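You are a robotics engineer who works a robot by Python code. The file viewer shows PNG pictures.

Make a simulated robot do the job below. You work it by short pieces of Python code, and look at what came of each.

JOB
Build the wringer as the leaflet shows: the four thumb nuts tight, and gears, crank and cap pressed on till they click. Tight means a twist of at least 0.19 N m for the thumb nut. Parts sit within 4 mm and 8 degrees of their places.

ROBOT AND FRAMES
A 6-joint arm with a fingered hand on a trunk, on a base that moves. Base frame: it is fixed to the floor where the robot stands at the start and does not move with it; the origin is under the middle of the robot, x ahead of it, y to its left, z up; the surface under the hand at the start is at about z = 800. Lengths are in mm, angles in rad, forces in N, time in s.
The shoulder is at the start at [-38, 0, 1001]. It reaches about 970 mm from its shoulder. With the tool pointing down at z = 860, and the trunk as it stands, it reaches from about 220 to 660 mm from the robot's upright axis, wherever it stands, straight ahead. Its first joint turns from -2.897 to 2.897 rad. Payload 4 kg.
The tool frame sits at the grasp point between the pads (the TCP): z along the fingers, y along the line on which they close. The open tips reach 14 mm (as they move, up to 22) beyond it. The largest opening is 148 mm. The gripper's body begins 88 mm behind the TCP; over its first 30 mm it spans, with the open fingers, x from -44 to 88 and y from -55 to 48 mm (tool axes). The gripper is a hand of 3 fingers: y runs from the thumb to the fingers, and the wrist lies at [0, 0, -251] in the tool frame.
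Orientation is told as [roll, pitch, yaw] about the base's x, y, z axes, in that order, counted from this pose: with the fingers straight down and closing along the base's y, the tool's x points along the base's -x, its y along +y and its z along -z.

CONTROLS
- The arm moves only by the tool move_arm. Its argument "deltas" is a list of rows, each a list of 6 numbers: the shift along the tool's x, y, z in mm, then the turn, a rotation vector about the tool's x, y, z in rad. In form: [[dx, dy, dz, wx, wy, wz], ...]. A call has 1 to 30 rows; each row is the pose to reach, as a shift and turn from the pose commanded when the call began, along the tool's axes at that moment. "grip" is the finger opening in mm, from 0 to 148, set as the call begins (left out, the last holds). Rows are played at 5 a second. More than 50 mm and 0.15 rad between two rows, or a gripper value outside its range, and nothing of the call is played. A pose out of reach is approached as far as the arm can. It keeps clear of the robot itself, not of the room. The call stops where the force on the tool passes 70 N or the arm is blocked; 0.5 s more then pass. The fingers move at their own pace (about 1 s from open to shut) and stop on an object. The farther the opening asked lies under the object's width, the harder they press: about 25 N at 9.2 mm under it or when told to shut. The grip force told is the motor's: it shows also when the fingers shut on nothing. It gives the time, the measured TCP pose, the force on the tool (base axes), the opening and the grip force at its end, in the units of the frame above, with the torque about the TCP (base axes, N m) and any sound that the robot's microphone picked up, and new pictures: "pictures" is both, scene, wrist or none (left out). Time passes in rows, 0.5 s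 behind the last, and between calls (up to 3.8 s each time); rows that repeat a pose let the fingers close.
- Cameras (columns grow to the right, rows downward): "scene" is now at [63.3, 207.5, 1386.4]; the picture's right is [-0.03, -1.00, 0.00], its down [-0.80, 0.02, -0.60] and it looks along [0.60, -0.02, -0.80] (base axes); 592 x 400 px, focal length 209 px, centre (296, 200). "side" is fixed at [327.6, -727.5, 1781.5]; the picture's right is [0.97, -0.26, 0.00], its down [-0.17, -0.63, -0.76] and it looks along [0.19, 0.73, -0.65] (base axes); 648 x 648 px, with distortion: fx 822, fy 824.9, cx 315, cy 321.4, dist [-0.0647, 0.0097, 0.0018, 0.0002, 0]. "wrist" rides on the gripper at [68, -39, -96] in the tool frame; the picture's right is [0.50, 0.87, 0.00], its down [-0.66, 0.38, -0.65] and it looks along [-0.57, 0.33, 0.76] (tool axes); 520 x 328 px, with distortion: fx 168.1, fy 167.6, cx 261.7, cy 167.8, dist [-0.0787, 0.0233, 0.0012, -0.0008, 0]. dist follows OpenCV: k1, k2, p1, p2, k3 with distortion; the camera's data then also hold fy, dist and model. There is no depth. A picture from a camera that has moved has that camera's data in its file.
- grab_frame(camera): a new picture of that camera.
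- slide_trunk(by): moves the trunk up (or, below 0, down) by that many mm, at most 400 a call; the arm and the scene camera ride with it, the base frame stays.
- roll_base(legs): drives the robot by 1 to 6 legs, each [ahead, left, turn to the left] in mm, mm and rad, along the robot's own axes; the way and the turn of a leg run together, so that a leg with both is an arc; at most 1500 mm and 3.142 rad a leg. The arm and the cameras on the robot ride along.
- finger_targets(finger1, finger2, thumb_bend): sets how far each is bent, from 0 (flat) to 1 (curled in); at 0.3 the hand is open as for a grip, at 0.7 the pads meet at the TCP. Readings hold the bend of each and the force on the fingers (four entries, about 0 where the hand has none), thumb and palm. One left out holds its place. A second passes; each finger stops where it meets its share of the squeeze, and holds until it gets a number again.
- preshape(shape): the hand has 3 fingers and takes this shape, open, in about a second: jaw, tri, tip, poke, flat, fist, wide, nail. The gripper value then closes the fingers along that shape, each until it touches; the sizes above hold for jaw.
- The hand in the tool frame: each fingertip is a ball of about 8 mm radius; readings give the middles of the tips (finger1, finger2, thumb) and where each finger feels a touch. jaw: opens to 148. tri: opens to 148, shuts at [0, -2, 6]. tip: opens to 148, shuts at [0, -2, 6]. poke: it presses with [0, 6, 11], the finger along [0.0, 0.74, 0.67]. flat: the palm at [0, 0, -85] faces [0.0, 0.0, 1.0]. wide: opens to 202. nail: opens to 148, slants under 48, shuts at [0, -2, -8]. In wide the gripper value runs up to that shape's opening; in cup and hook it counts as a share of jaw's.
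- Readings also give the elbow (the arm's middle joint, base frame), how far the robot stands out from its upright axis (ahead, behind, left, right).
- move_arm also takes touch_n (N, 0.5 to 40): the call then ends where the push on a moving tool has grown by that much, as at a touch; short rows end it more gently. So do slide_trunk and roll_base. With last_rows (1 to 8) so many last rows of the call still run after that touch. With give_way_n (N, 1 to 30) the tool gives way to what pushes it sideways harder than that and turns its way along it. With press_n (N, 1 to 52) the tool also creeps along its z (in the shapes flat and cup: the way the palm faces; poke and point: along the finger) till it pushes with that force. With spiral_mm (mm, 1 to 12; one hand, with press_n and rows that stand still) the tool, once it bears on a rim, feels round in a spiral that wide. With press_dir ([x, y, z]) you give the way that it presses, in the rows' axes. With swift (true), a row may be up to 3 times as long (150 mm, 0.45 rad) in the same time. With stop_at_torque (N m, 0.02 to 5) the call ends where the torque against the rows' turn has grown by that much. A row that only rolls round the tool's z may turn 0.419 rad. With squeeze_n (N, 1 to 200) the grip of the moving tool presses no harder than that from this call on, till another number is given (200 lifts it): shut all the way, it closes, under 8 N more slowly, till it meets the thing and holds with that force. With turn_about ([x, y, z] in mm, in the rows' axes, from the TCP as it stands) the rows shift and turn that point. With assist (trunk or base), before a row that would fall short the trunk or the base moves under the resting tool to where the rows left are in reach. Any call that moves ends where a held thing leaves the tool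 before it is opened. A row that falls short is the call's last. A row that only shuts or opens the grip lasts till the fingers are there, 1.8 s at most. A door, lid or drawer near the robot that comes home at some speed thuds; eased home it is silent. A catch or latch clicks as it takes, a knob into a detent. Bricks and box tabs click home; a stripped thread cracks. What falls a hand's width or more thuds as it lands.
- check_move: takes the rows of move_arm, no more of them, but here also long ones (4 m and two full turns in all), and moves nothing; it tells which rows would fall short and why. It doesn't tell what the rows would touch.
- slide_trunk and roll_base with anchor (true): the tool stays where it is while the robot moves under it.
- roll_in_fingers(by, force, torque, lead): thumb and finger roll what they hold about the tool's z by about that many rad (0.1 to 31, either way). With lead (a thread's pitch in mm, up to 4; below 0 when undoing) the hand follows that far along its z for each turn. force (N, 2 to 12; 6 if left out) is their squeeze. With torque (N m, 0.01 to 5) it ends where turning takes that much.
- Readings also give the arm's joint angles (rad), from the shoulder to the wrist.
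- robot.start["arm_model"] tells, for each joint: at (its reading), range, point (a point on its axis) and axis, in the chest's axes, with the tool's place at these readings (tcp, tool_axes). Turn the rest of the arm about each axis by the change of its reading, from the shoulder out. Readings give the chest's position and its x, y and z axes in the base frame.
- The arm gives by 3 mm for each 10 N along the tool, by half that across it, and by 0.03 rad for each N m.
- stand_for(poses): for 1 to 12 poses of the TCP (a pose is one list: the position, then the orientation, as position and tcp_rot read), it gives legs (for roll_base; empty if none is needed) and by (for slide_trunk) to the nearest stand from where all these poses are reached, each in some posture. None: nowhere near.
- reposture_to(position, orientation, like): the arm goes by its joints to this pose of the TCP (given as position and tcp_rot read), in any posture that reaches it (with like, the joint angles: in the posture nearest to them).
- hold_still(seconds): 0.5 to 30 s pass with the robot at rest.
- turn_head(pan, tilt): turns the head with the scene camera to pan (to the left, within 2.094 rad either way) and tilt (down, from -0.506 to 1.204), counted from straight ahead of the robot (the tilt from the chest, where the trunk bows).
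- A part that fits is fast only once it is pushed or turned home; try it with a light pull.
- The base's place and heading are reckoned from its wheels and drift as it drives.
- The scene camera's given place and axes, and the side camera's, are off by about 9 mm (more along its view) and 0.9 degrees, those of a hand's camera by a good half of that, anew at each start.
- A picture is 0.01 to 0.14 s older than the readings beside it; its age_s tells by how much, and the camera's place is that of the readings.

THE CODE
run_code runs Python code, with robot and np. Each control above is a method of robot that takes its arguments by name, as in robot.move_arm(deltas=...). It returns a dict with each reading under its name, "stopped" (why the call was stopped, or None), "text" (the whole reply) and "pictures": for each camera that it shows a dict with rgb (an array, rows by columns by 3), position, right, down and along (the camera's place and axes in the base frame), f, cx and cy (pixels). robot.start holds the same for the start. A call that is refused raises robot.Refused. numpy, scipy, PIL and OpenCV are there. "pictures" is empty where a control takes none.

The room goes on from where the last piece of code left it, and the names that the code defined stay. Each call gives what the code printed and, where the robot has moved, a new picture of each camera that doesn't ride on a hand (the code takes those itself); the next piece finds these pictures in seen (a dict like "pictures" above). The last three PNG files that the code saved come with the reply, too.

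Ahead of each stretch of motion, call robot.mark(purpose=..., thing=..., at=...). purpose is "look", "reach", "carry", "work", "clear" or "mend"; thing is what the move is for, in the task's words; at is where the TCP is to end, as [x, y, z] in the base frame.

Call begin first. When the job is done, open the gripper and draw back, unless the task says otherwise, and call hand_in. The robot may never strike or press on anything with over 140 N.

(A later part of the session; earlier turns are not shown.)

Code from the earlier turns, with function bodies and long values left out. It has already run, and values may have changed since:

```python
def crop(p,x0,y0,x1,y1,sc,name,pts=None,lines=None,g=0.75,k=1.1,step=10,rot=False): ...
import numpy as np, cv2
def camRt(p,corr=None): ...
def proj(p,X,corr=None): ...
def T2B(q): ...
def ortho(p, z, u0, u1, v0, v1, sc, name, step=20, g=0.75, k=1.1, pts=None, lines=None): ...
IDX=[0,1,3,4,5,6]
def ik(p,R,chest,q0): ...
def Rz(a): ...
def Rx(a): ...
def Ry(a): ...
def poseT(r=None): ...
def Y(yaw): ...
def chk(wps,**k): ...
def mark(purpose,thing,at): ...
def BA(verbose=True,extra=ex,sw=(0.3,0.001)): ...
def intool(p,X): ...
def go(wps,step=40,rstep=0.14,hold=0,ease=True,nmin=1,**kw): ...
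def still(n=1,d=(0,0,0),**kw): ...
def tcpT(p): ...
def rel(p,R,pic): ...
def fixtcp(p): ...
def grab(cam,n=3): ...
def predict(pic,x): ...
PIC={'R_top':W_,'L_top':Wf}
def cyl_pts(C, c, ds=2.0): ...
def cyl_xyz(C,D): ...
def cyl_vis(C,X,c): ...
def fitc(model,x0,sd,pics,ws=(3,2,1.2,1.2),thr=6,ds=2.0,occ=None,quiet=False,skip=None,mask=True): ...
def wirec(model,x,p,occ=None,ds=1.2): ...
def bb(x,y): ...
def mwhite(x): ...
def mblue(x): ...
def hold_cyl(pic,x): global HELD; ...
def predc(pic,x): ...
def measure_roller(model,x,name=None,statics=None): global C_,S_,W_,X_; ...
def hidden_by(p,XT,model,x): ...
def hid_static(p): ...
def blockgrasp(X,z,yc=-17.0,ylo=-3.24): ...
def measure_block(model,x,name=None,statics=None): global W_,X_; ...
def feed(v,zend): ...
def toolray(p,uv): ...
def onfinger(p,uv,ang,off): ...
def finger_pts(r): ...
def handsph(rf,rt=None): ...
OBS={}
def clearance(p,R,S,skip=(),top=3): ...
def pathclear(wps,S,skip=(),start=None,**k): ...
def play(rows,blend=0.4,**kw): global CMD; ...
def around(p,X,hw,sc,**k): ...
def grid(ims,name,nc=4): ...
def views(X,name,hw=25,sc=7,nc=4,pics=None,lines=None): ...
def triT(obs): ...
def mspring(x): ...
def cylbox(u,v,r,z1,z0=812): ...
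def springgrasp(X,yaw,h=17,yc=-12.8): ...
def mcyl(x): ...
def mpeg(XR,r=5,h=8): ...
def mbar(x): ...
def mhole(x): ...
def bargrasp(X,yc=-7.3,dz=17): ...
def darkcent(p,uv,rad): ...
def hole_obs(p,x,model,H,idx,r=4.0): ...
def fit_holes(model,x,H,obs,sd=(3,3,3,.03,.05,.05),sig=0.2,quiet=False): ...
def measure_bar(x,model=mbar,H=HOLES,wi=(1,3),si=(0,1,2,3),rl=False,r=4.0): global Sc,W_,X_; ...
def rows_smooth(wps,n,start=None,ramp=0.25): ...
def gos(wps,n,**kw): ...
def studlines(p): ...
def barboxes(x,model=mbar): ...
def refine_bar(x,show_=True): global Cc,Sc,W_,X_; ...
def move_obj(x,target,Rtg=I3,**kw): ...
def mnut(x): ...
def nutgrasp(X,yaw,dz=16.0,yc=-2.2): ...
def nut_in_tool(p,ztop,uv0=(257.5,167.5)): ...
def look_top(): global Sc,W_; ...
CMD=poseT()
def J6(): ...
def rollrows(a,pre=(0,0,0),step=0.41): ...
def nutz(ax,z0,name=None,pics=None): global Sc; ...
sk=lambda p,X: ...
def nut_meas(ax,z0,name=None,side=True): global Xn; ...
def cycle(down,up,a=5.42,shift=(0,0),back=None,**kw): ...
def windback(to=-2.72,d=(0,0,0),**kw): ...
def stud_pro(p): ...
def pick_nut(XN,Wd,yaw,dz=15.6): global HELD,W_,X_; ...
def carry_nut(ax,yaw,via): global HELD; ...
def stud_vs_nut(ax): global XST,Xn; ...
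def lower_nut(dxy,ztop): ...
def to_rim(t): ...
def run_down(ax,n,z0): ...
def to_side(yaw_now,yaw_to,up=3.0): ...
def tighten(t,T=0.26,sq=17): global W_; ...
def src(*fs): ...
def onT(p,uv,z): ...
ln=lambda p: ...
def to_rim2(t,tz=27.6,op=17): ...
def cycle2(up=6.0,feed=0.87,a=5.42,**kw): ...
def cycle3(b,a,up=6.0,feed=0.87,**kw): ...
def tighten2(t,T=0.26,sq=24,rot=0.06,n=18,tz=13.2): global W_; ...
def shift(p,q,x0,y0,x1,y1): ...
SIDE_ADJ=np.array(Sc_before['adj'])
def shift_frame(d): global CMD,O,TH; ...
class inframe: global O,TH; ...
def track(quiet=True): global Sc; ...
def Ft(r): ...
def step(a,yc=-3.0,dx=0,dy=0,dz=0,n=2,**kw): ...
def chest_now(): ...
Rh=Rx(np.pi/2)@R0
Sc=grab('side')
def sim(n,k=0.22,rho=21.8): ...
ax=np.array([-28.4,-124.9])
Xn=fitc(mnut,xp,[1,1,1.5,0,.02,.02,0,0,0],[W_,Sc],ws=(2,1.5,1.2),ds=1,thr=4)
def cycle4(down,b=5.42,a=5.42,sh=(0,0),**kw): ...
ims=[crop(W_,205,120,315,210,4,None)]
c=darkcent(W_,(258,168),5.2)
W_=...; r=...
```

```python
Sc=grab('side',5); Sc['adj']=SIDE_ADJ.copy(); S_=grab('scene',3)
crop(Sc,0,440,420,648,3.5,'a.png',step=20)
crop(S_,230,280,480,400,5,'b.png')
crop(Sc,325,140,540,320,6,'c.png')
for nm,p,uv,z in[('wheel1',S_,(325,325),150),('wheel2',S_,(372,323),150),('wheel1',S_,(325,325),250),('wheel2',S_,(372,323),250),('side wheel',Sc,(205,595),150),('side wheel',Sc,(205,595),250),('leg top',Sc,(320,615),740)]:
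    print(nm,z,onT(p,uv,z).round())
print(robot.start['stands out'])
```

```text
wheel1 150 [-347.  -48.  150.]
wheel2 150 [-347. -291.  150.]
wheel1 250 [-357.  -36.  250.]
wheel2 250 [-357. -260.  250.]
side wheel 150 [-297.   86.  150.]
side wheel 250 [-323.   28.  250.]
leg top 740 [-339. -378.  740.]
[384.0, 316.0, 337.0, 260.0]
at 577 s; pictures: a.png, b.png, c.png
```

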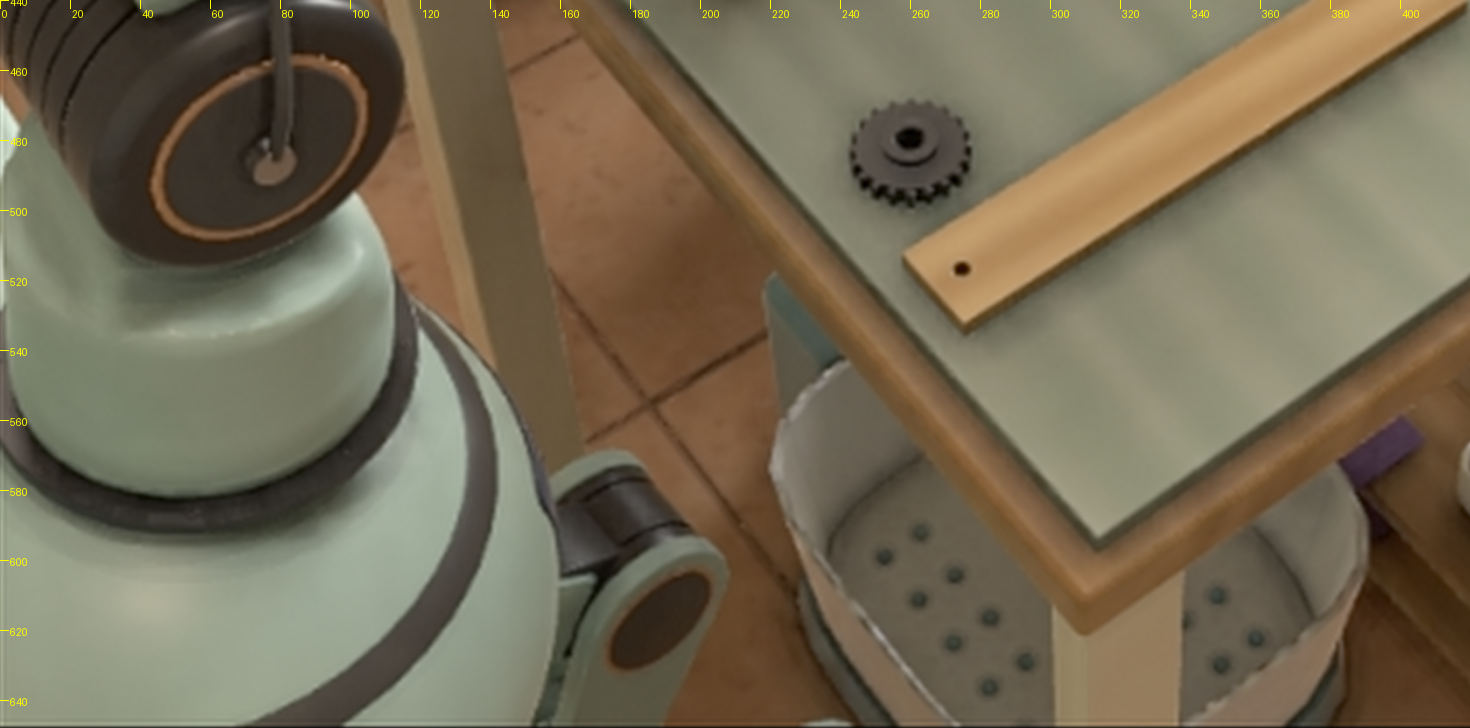

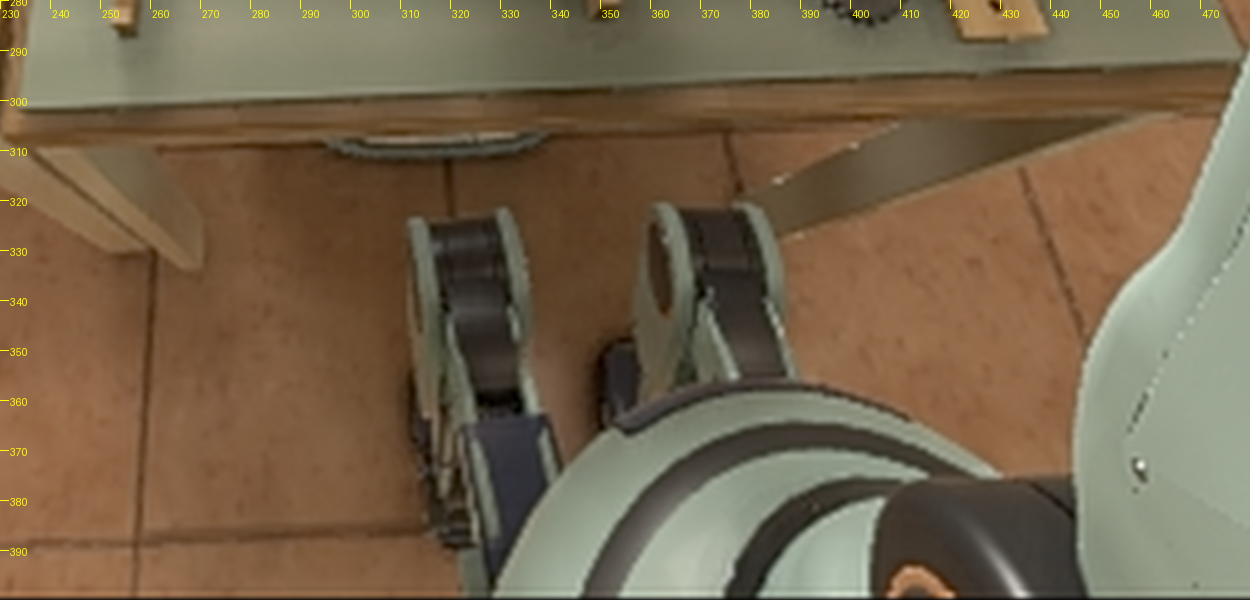

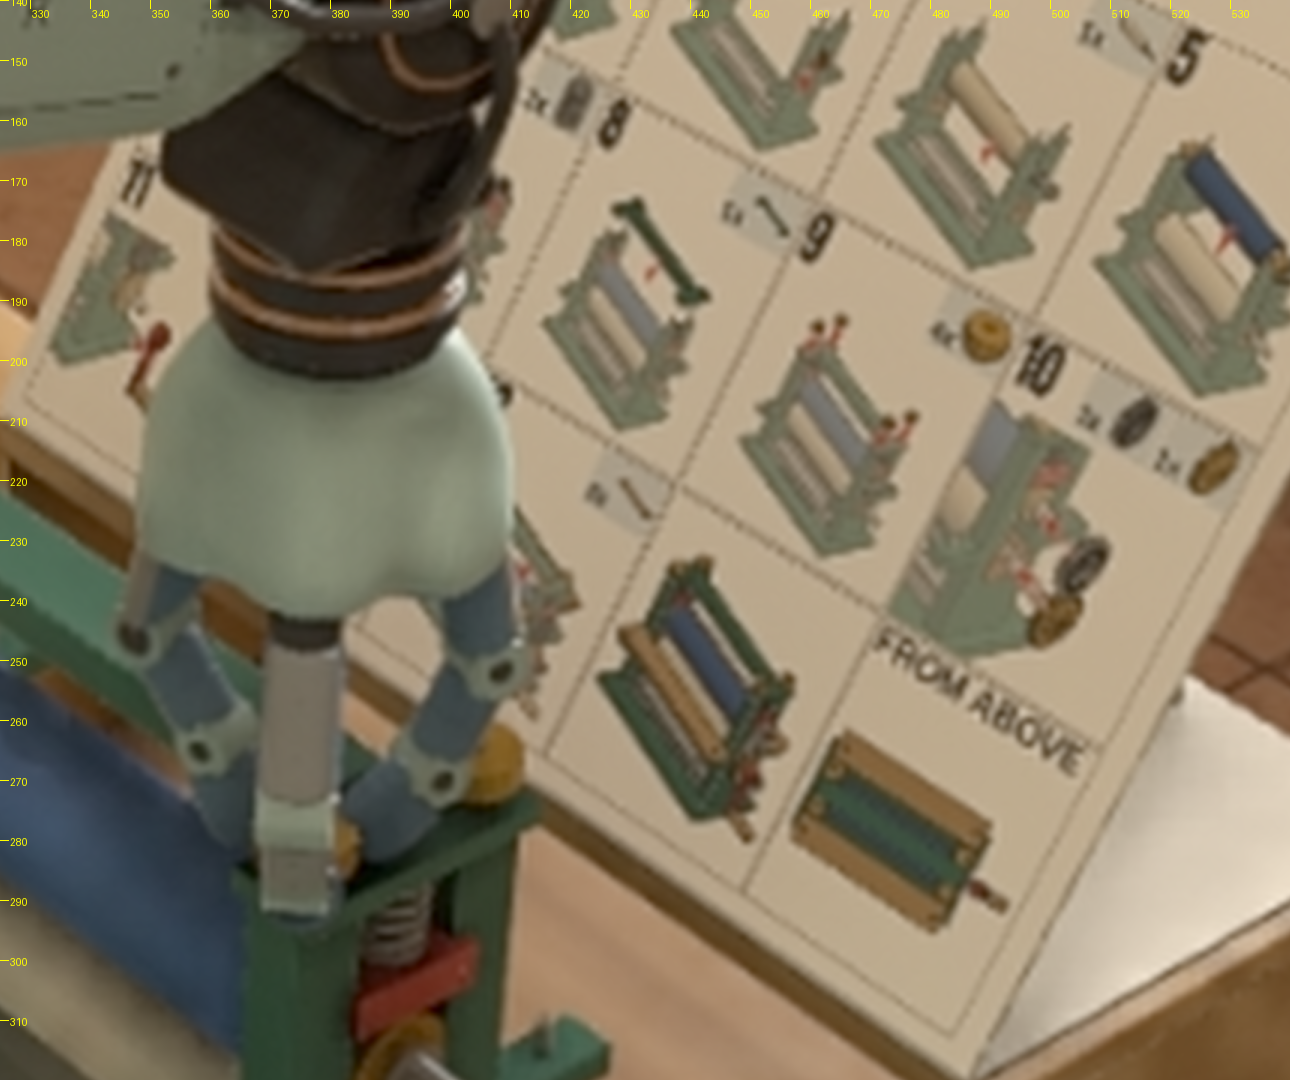

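```python
def mgear(x):
    u,v,z,th,a,b,r,h,rh,hh,ri=x
    return [(r,0,h),(rh,h,hh),(ri,hh-0.01,hh)],Rz(th)@Rx(a)@Ry(b),np.array([u,v,z])
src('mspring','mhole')
print(onT(Sc,darkcent(Sc,(260,479.5),4.5),824).round(1))
GB=np.array([-301.6,-187.4,812])
pg=GB+[0,0,15]; Rg=Y(-np.pi)
p0,R_0=CMD
wps=[(p0+[0,0,26],R_0),([-110,-140,1058],Y(-3.0)),([-270,-183,930],Y(-3.12)),(pg+[0,0,55],Rg),(pg+[0,0,28],Rg)]
OBS['nutNR']=cylbox(-28.4,-124.8,14,1034,1019); OBS.pop('n4',None)
print(pathclear(wps,handsph(40),skip=('nutNR','stud-1-1','top0','top1','top2'),step=40))
print(clearance(pg,Rg,handsph(40),('mat',)))
chk(wps+[(pg,Rg)],step=40,start=CMD)
cn=chest_now()
for dv in(-70,-85,-100):
    c2=(cn[0]+[0,dv,0],cn[1])
    print(dv,[ik(np.array(P,float),R_,c2,np.array(q0_))[0][IDX].round(2).tolist() for P,R_,q0_ in[([0,-225,897],Rh@Rz(2.09),[0.5,0.9,0,1.3,1.3,1.8,0]),([0,-190,947],Rh@Rz(3.14),[0.5,0.9,0,1.3,1.3,1.8,0.7]),([7.4,240.5,827],Y(-1),[-.6,0.9,0,0.7,0,1.3,0])]])
```

```text
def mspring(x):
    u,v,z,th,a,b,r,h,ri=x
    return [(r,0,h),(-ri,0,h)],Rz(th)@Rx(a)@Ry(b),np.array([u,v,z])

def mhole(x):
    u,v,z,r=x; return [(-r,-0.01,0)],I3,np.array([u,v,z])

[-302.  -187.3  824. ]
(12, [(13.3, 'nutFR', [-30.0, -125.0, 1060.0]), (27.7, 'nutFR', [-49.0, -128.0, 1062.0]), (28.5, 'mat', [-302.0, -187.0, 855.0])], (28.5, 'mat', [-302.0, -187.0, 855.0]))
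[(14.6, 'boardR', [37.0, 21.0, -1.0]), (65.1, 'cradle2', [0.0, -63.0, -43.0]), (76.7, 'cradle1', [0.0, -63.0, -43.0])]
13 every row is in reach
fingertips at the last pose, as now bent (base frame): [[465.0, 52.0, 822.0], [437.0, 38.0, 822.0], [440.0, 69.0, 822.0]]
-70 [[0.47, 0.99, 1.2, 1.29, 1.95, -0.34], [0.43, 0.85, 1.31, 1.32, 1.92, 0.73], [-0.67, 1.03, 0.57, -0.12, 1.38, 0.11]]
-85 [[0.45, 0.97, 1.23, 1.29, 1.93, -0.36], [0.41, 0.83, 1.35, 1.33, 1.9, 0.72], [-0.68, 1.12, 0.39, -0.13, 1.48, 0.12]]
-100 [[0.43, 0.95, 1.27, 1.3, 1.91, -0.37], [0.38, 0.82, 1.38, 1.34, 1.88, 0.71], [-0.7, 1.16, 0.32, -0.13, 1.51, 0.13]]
at 577 s; pictures: scene, side
```

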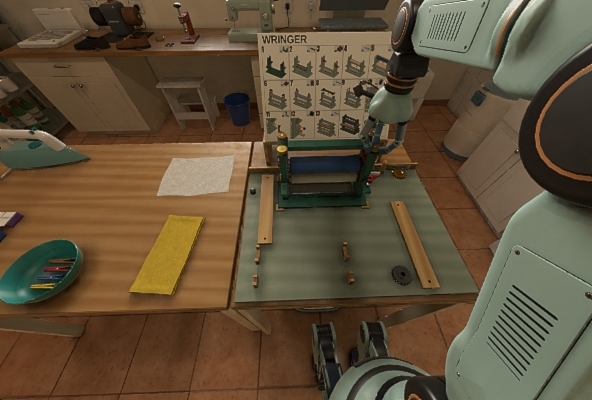

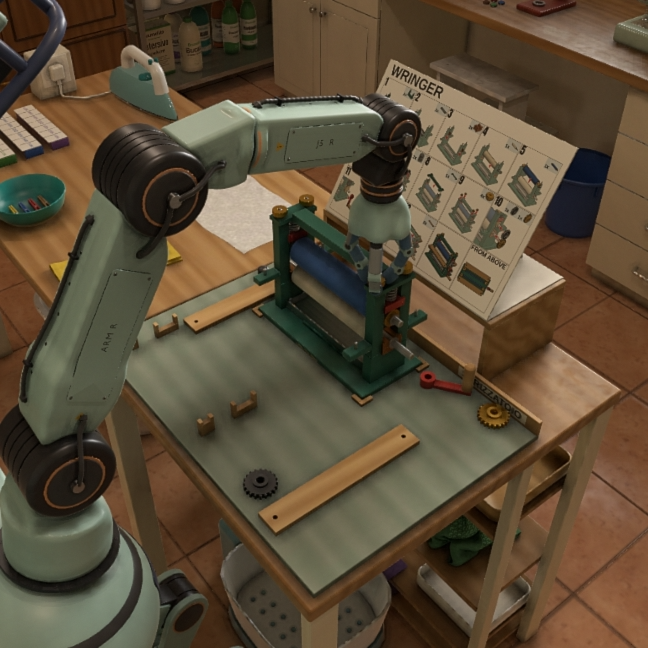

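```python
mark('clear','thumb nut',p0+[0,0,24])
r=play([[0,0,0,0,0,0],[0,0,-3,0,0,0],[0,0,-14,0,0,0],[0,0,-24,0,0,0]],grip=33,blend=0)
mark('reach','black gear',pg)
r=go([([-110,-140,1058],Y(-3.0)),([-270,-183,930],Y(-3.12)),(pg+[0,0,55],Rg),(pg+[0,0,26],Rg)],step=40,grip=66)
W_=grab('wrist'); PIC['gb_hover']=W_; Sc=grab('side'); Sc['adj']=SIDE_ADJ.copy()
crop(W_,170,80,350,220,6,'a.png'); ortho(W_,820,-340,-260,-230,-150,11,'b.png',step=10,g=0.55)
```

```text
t 579.7 T [ -29.6 -123.9 1061.5] rpy [-0.002  0.003 -2.935] F [-0.  -0.3  0.3] M [ 0.01 -0.01  0.03] open 34.2 gf 0.1 stop None
   tips [[21.4, 11.5, 6.0], [-20.4, 11.6, 5.3], [0.1, -24.2, 6.1]] bend [0.61, 0.61, 0.61] ff [0.1, 0.1, 0.1, 0.0, 0.0, 0.0] q [0.02 0.2  1.34 0.01 1.4  1.34]
    joints allow a turn about the tool's z of [1.571, -4.363]
t 582.3 T [-302.1 -189.   853.1] rpy [-0.003  0.004 -3.133] F [-0.4  0.3 -0.4] M [0.   0.03 0.01] open 66.3 gf 0.1 stop None
   tips [[34.9, 21.2, 6.5], [-34.2, 20.1, 5.3], [0.0, -41.0, 5.6]] bend [0.52, 0.52, 0.52] ff [0.0, 0.0, 0.0, 0.0, 0.0, 0.0] q [ 0.31 -0.16  2.54  0.12  0.57  1.16]
    joints allow a turn about the tool's z of [1.745, -4.189]
at 582 s; pictures: scene, side, a.png, b.png
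```

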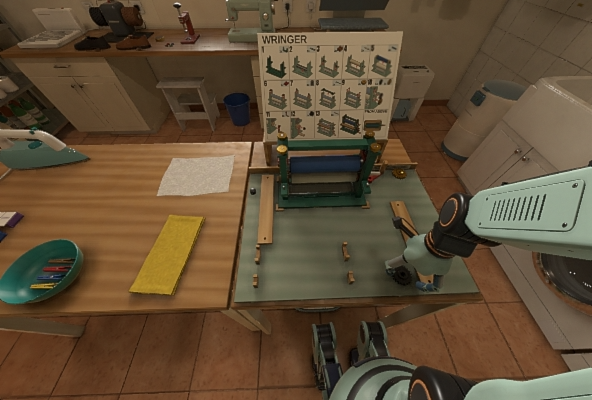

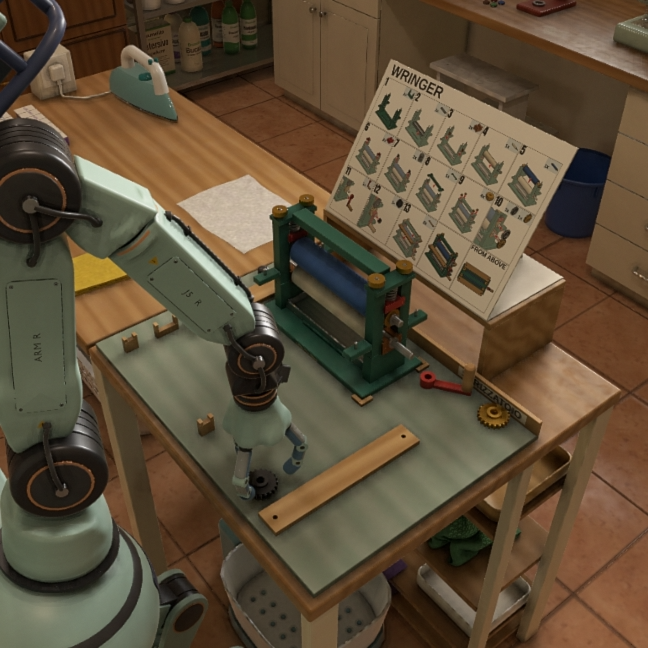

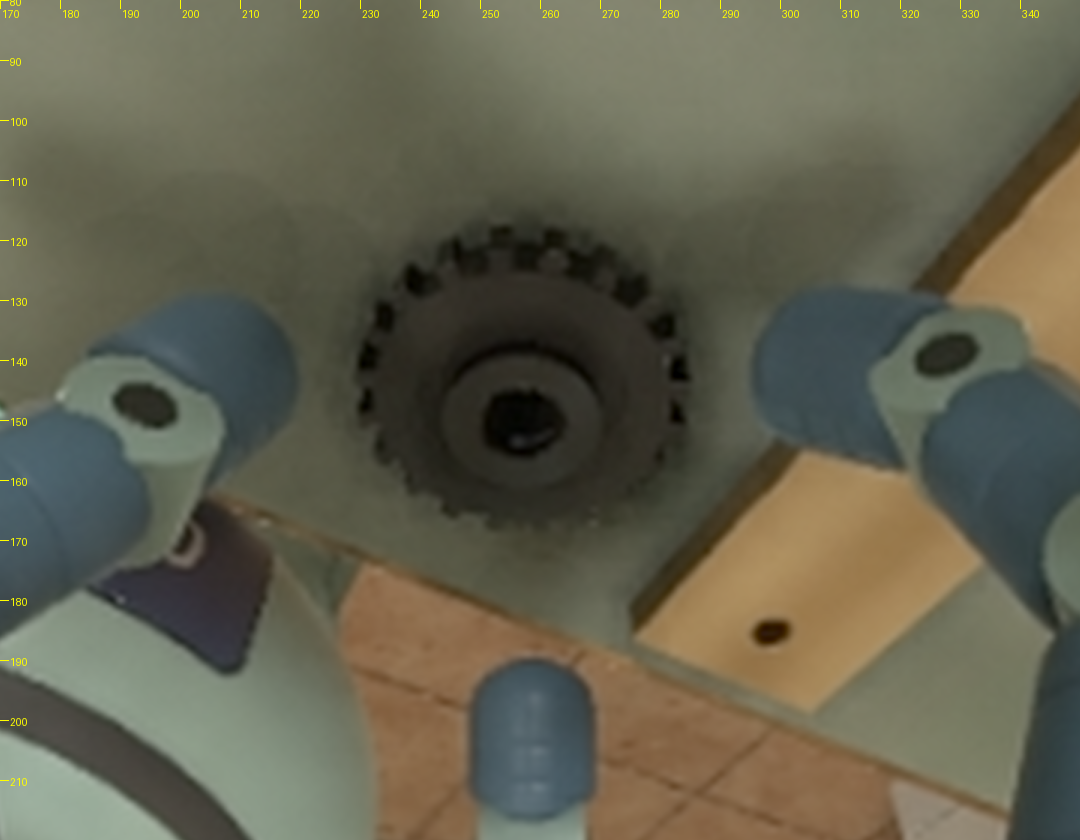

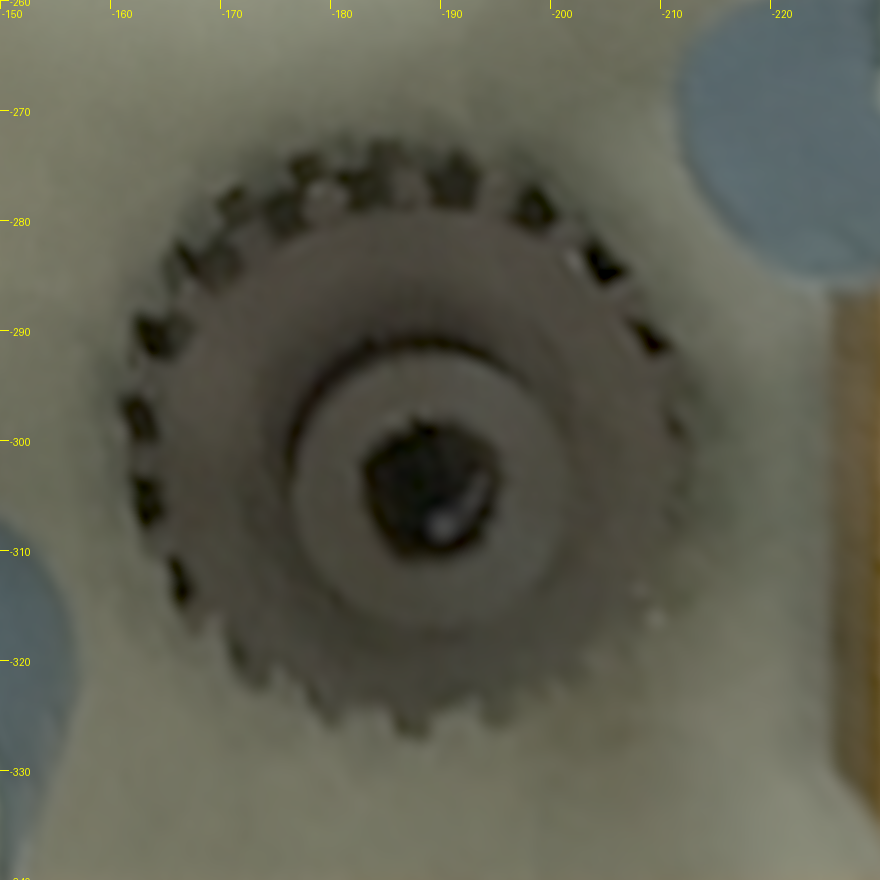

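```python
def mgear(x):
    u,v,z,th,a,b,r,h,rh,hh,ri=x
    return [(r,0,h),(rh,h,hh),(-ri,0,hh)],Rz(th)@Rx(a)@Ry(b),np.array([u,v,z])
def mhub(x):
    u,v,z,th,a,b,rh,h,hh,ri=x
    return [(rh,h,hh),(-ri,h,hh)],Rz(th)@Rx(a)@Ry(b),np.array([u,v,z])
Wd=W_
xg=np.array([-301.4,-187.6,812])
pg=xg+[0,0,15]; Rg=Y(-np.pi); pg=pg-Rg@np.array([0,-0.3,0])
r=go([rel(pg+[0,0,12],Rg,Wd),rel(pg,Rg,Wd)],step=4.5,ease=False,touch_n=3)
W_=grab('wrist'); PIC['gb_low']=W_
crop(W_,190,110,330,220,7,'a.png',g=0.55); ortho(W_,820,-340,-260,-230,-150,11,'b.png',step=10,g=0.55); print(tcpT(W_)[0])
```

```text
t 584.1 T [-301.2 -186.9  827.7] rpy [-0.002 -0.003 -3.141] F [ 0.8 -0.1  0. ] M [ 0.   -0.02  0.01] open 66.3 gf 0.1 stop None
   tips [[34.9, 21.2, 6.5], [-34.2, 20.1, 5.3], [0.0, -41.0, 5.6]] bend [0.52, 0.52, 0.52] ff [0.0, 0.0, 0.0, 0.0, 0.0, 0.1] q [ 0.3  -0.08  2.56  0.13  0.48  1.17]
    joints allow a turn about the tool's z of [1.745, -4.189]
[-300.79064836 -188.46872831  827.21946613]
at 584 s; pictures: scene, side, a.png, b.png
```

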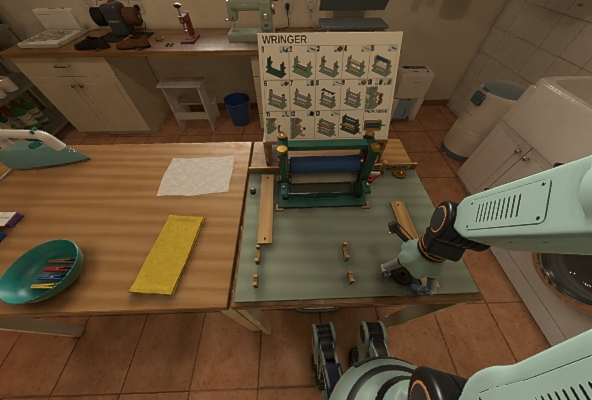

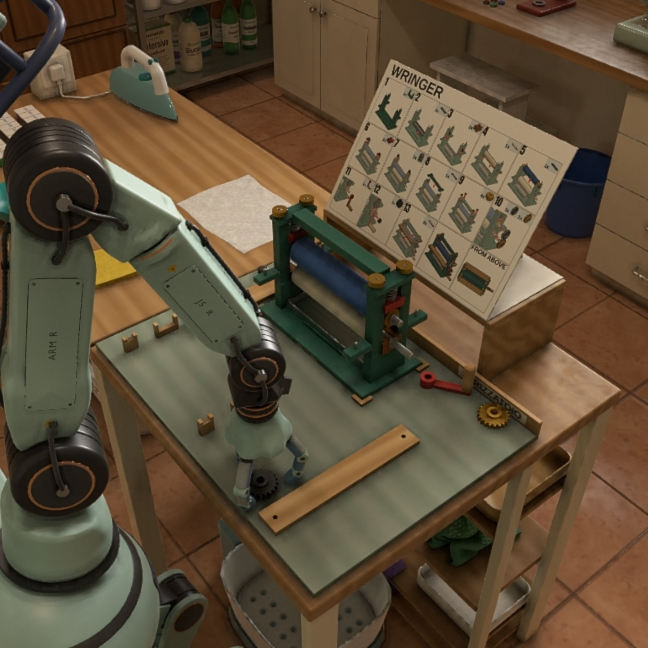

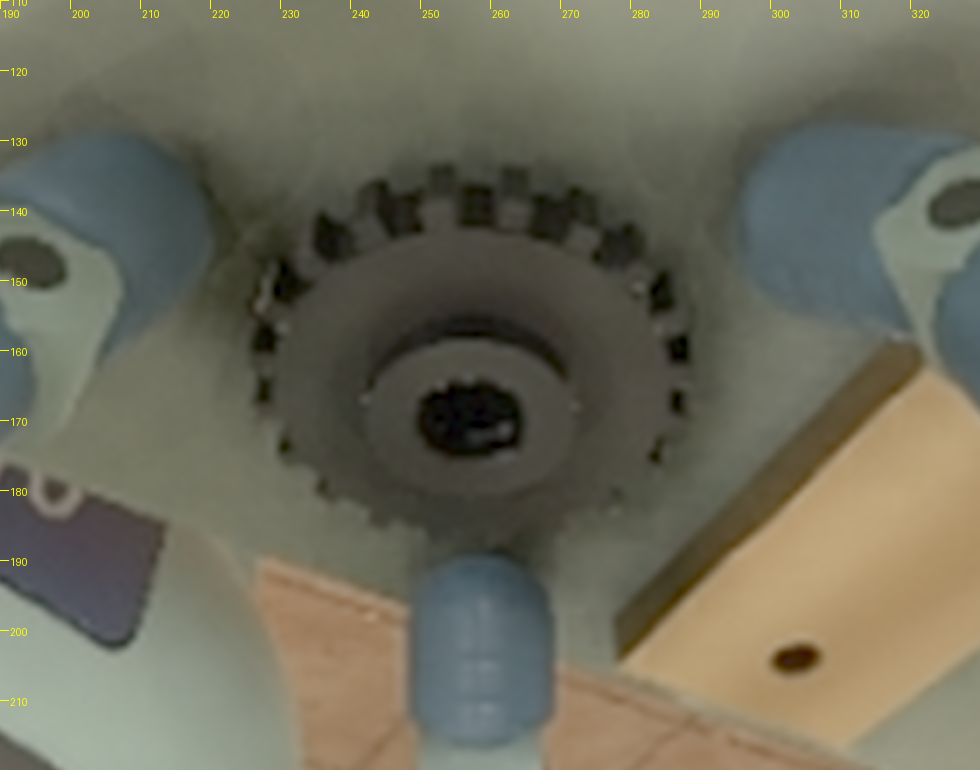

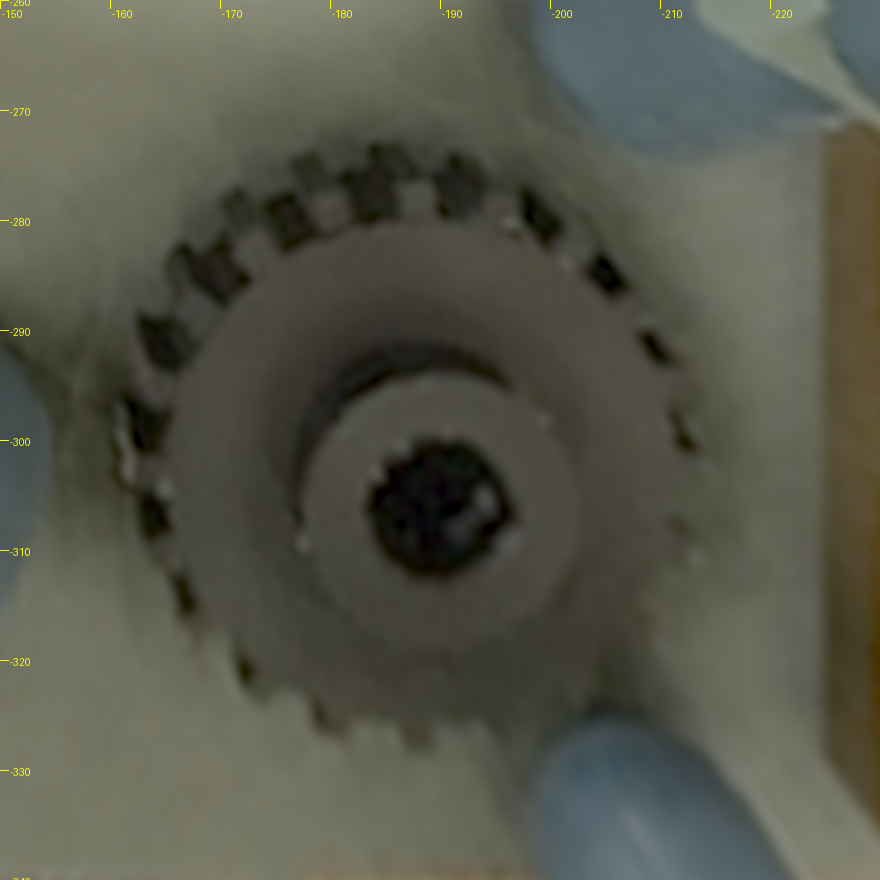

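```python
r=still(3,d=(-0.5,0,-1.6),blend=0)
r=play([[0,0,0,0,0,0]]*2,grip=34,squeeze_n=11,blend=0)
W_=grab('wrist'); PIC['gb_grip']=W_
crop(W_,190,110,330,220,7,'a.png',g=0.55)
```

```text
t 584.8 T [-300.2 -188.1  826.4] rpy [ 0.002 -0.006  3.137] F [ 0.1 -1.2  2.3] M [-0.06 -0.12  0.03] open 66.4 gf 0.0 stop None
   tips [[35.6, 20.2, 5.0], [-34.2, 20.1, 5.3], [0.0, -41.0, 5.6]] bend [0.52, 0.52, 0.52] ff [2.1, 0.0, 0.0, 0.0, 0.1, 0.0] q [ 0.3  -0.08  2.56  0.12  0.48  1.18]
    mean force [0.38, 0.13, 2.32]
    touch [[36.5, 19.4, 15.3], None, None]
    joints allow a turn about the tool's z of [0.0, 0.0]
t 586.2 T [-300.2 -188.   826.8] rpy [ 0.    -0.008  3.135] F [-0.5  0.1  0.1] M [-0.03  0.07  0.  ] open 45.9 gf 10.5 stop None
   tips [[24.8, 14.3, 5.0], [-26.0, 15.8, 4.6], [-0.6, -28.9, 4.8]] bend [0.59, 0.58, 0.58] ff [6.4, 10.1, 0.1, 0.0, 8.8, 0.1] q [ 0.3  -0.08  2.56  0.12  0.48  1.18]
    mean force [0.37, -0.29, 2.2]
    touch [[20.3, 11.8, 5.0], [-21.9, 13.1, 5.5], [-0.2, -23.6, 5.6]]
    joints allow a turn about the tool's z of [0.0, 0.0]
at 586 s; pictures: scene, side, a.png
```

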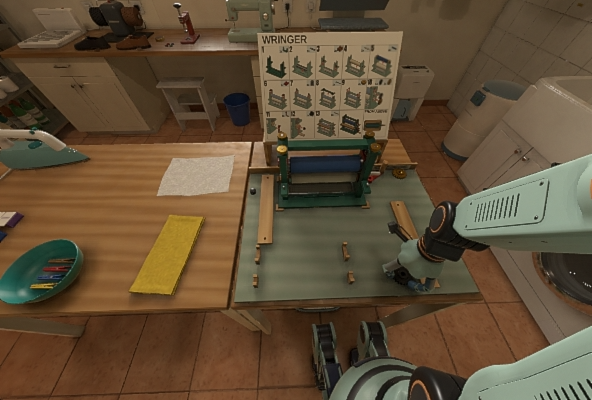

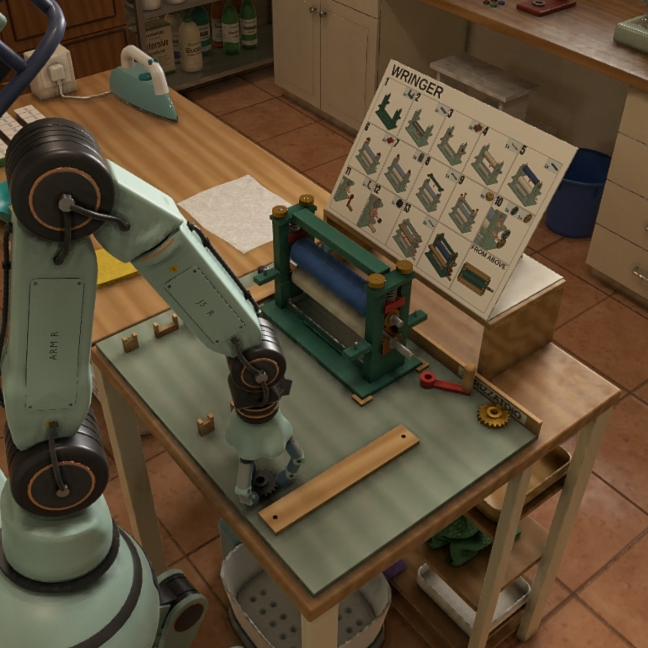

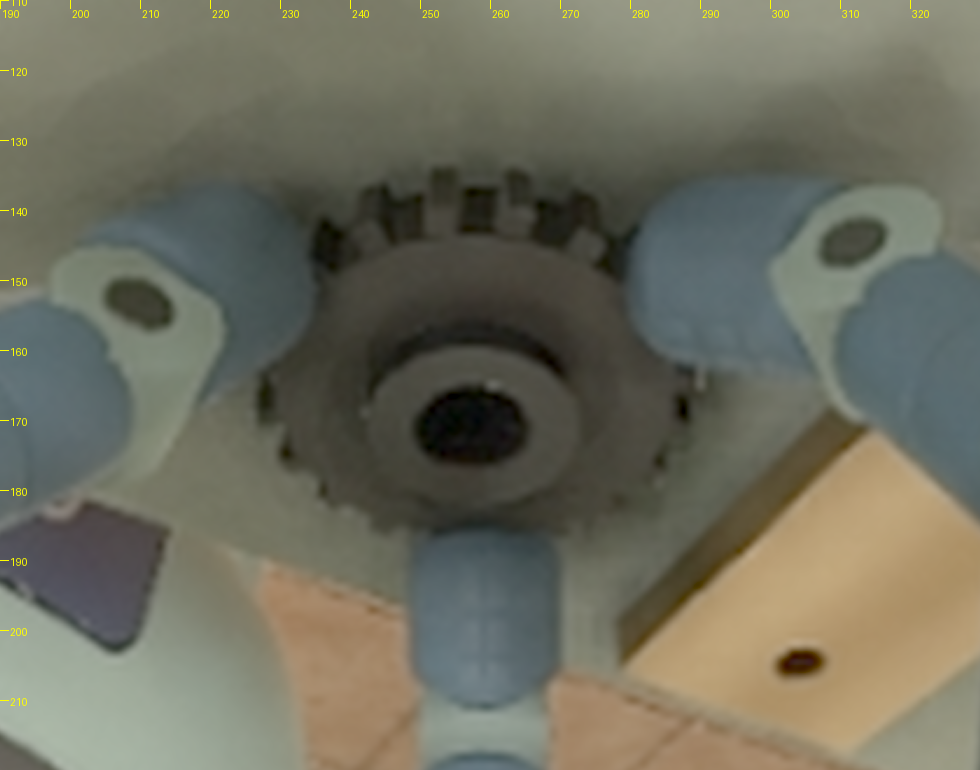

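```python
mark('carry','black gear',[0,-178,947])
p0=CMD[0]
r=go([(p0+[1,0,14],CMD[1]),(p0+[22,-3,70],Y(np.pi))],step=14)
W_=grab('wrist'); PIC['gb_up']=W_
a=crop(W_,210,120,310,200,7,None,g=0.55); b=crop(PIC['gb_grip'],210,120,310,200,7,None,g=0.55); grid([b,a],'a.png')
print(shift(PIC['gb_grip'],W_,238,150,278,184))
```

```text
t 587.9 T [-279.8 -189.7  897.2] rpy [ 0.    -0.006  3.135] F [-0.2 -0.7 -1.1] M [-0.01 -0.01 -0.01] open 46.0 gf 10.9 stop None
   tips [[25.1, 13.4, 4.1], [-26.6, 14.8, 4.8], [-0.6, -28.9, 4.8]] bend [0.6, 0.58, 0.58] ff [5.9, 9.8, 0.0, 0.1, 9.3, 0.0] q [ 0.3  -0.21  2.42  0.08  0.75  1.22]
    touch [[19.5, 12.3, 4.8], [-22.0, 11.5, 5.4], [-0.3, -22.3, 4.8]]
    joints allow a turn about the tool's z of [1.745, -4.189]
(array([-0.25,  0.33], dtype=float32), 0.776)
at 588 s; pictures: scene, side, a.png
```

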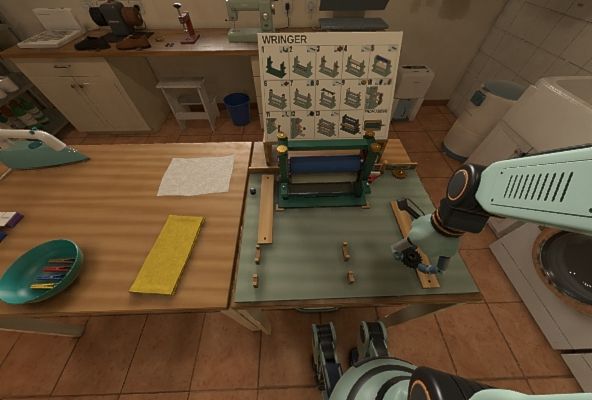

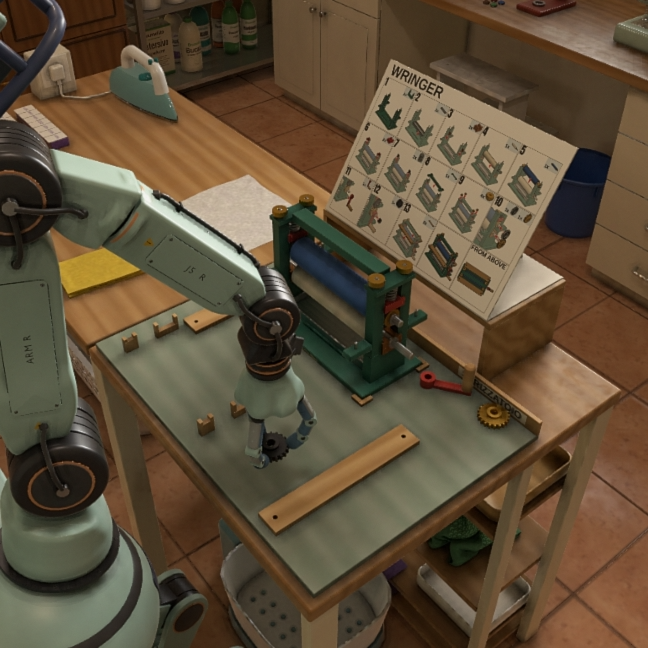

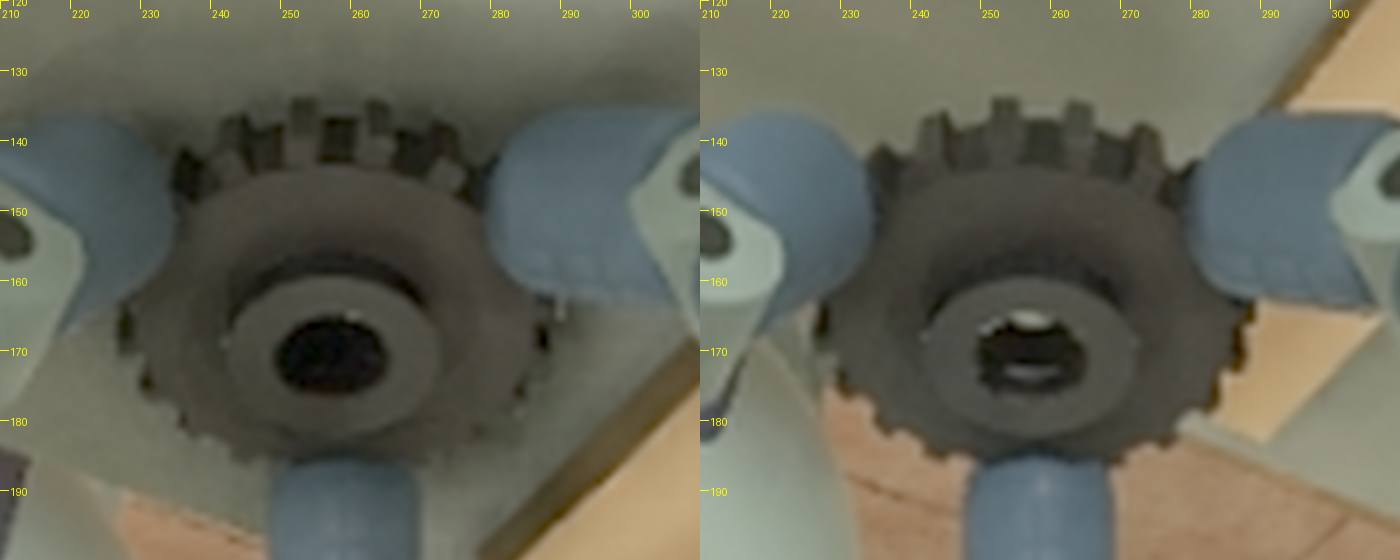

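```python
import dis
print(BA if len(str(BA))<1500 else type(BA))
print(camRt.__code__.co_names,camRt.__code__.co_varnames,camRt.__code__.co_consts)
dis.dis(camRt)
```

```text
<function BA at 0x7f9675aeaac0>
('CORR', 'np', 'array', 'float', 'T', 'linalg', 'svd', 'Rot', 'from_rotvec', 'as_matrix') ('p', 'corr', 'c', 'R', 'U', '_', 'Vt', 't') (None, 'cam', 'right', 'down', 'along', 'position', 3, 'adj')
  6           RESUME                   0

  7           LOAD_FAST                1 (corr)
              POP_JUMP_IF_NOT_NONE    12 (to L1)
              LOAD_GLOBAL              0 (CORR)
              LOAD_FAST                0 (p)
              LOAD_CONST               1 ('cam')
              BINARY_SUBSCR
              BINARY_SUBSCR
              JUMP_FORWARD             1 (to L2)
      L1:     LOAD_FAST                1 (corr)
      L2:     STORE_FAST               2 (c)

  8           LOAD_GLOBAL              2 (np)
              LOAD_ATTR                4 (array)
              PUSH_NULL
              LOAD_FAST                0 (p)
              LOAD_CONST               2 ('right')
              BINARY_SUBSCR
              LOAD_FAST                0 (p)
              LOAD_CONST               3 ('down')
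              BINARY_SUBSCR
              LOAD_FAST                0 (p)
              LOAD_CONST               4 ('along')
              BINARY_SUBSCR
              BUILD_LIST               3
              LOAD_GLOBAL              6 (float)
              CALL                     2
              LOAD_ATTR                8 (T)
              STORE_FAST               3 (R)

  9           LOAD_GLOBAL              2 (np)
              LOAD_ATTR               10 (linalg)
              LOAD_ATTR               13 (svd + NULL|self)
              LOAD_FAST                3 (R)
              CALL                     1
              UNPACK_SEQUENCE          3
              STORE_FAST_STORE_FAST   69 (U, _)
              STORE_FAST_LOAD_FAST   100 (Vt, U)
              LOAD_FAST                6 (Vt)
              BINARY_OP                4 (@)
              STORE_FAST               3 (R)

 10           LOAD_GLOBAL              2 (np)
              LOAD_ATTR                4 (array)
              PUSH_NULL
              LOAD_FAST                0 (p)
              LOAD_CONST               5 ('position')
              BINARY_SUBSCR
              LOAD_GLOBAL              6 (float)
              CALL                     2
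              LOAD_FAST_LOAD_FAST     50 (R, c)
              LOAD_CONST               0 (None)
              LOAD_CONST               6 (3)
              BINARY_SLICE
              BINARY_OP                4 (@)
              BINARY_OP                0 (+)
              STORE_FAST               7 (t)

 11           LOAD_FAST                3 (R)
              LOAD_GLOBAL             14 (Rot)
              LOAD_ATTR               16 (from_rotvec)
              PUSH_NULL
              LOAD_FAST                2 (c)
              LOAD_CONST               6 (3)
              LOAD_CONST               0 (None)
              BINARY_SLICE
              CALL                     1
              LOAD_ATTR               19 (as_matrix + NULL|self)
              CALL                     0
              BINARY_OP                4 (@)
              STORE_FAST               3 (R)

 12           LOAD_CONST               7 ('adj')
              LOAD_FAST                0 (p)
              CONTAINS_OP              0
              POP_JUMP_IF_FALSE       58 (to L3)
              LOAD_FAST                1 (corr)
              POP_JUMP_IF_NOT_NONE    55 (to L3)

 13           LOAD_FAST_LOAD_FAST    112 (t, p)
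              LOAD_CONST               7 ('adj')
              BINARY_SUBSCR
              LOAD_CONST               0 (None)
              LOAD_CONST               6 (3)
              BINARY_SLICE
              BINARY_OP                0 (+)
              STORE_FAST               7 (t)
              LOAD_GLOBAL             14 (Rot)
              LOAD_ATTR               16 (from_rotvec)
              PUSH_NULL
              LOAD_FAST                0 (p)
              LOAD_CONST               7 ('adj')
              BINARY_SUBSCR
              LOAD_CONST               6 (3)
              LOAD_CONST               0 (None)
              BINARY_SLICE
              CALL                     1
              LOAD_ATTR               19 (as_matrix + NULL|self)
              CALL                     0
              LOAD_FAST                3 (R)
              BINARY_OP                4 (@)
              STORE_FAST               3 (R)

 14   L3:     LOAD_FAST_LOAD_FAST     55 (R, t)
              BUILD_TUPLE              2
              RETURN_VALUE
at 588 s; pictures: none, as the robot has not moved
```

```python
g=PIC['gb_grip']; p,Rt=tcpT(g); print(p,poseT()[0])
x0=[-301.5,-188,812,0,0,0,22.5,8,12.4,13.5,6.3]
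XG=fitc(mgear,x0,[1.5,1.5,0.01,0,0,0,.6,1,.5,1.5,.5],[g],ws=(2,1.5,1.2),ds=.7,thr=2.5)
print('in tool',intool(g,XG[:3]))
XG2=fitc(mgear,x0,[1.5,1.5,0.01,0,0,0,.6,1,.5,1.5,.5],[PIC['gb_low'],PIC['gb_hover']],ws=(2,1.5,1.2),ds=.7,thr=2.5)
crop(g,210,120,310,200,11,'a.png',g=0.55,lines=wirec(mgear,XG,g))
x0=[74.6,-309.8,812,0,0,0,22.5,8,12.4,13.5,6.3]
XA=fitc(mgear,x0,[1.5,1.5,0.01,0,0,0,.6,1,.5,1.5,.5],[PIC['n4_hover']],ws=(2,1.5,1.2),ds=.7,thr=3)
crop(PIC['n4_hover'],300,60,380,135,12,'b.png',lines=wirec(mgear,XA,PIC['n4_hover']))
```

```text
[-301.05232694 -188.3575317   826.93511886] [-279.79884577 -189.68459468  897.2       ]
fit [-302.269 -187.847  812.       0.       0.       0.      22.805    9.958   11.806   14.383    6.439] 
  sd [0.195 0.118 0.01  0.    0.    0.    0.114 0.269 0.082 0.261 0.088] n [401] rms 0.16
in tool [-1.09751661 -0.50287434 14.94455531]
fit [-300.947 -187.117  812.001    0.       0.       0.      22.587   10.425   11.739   14.662    6.163] 
  sd [0.15  0.086 0.01  0.    0.    0.    0.074 0.237 0.067 0.227 0.068] n [490, 511] rms 0.22
fit [  74.317 -310.129  812.       0.       0.       0.      23.065    9.503   11.92    13.723    6.605] 
  sd [0.146 0.073 0.01  0.    0.    0.    0.072 0.292 0.049 0.279 0.076] n [543] rms 0.22
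at 588 s; pictures: a.png, b.png
```

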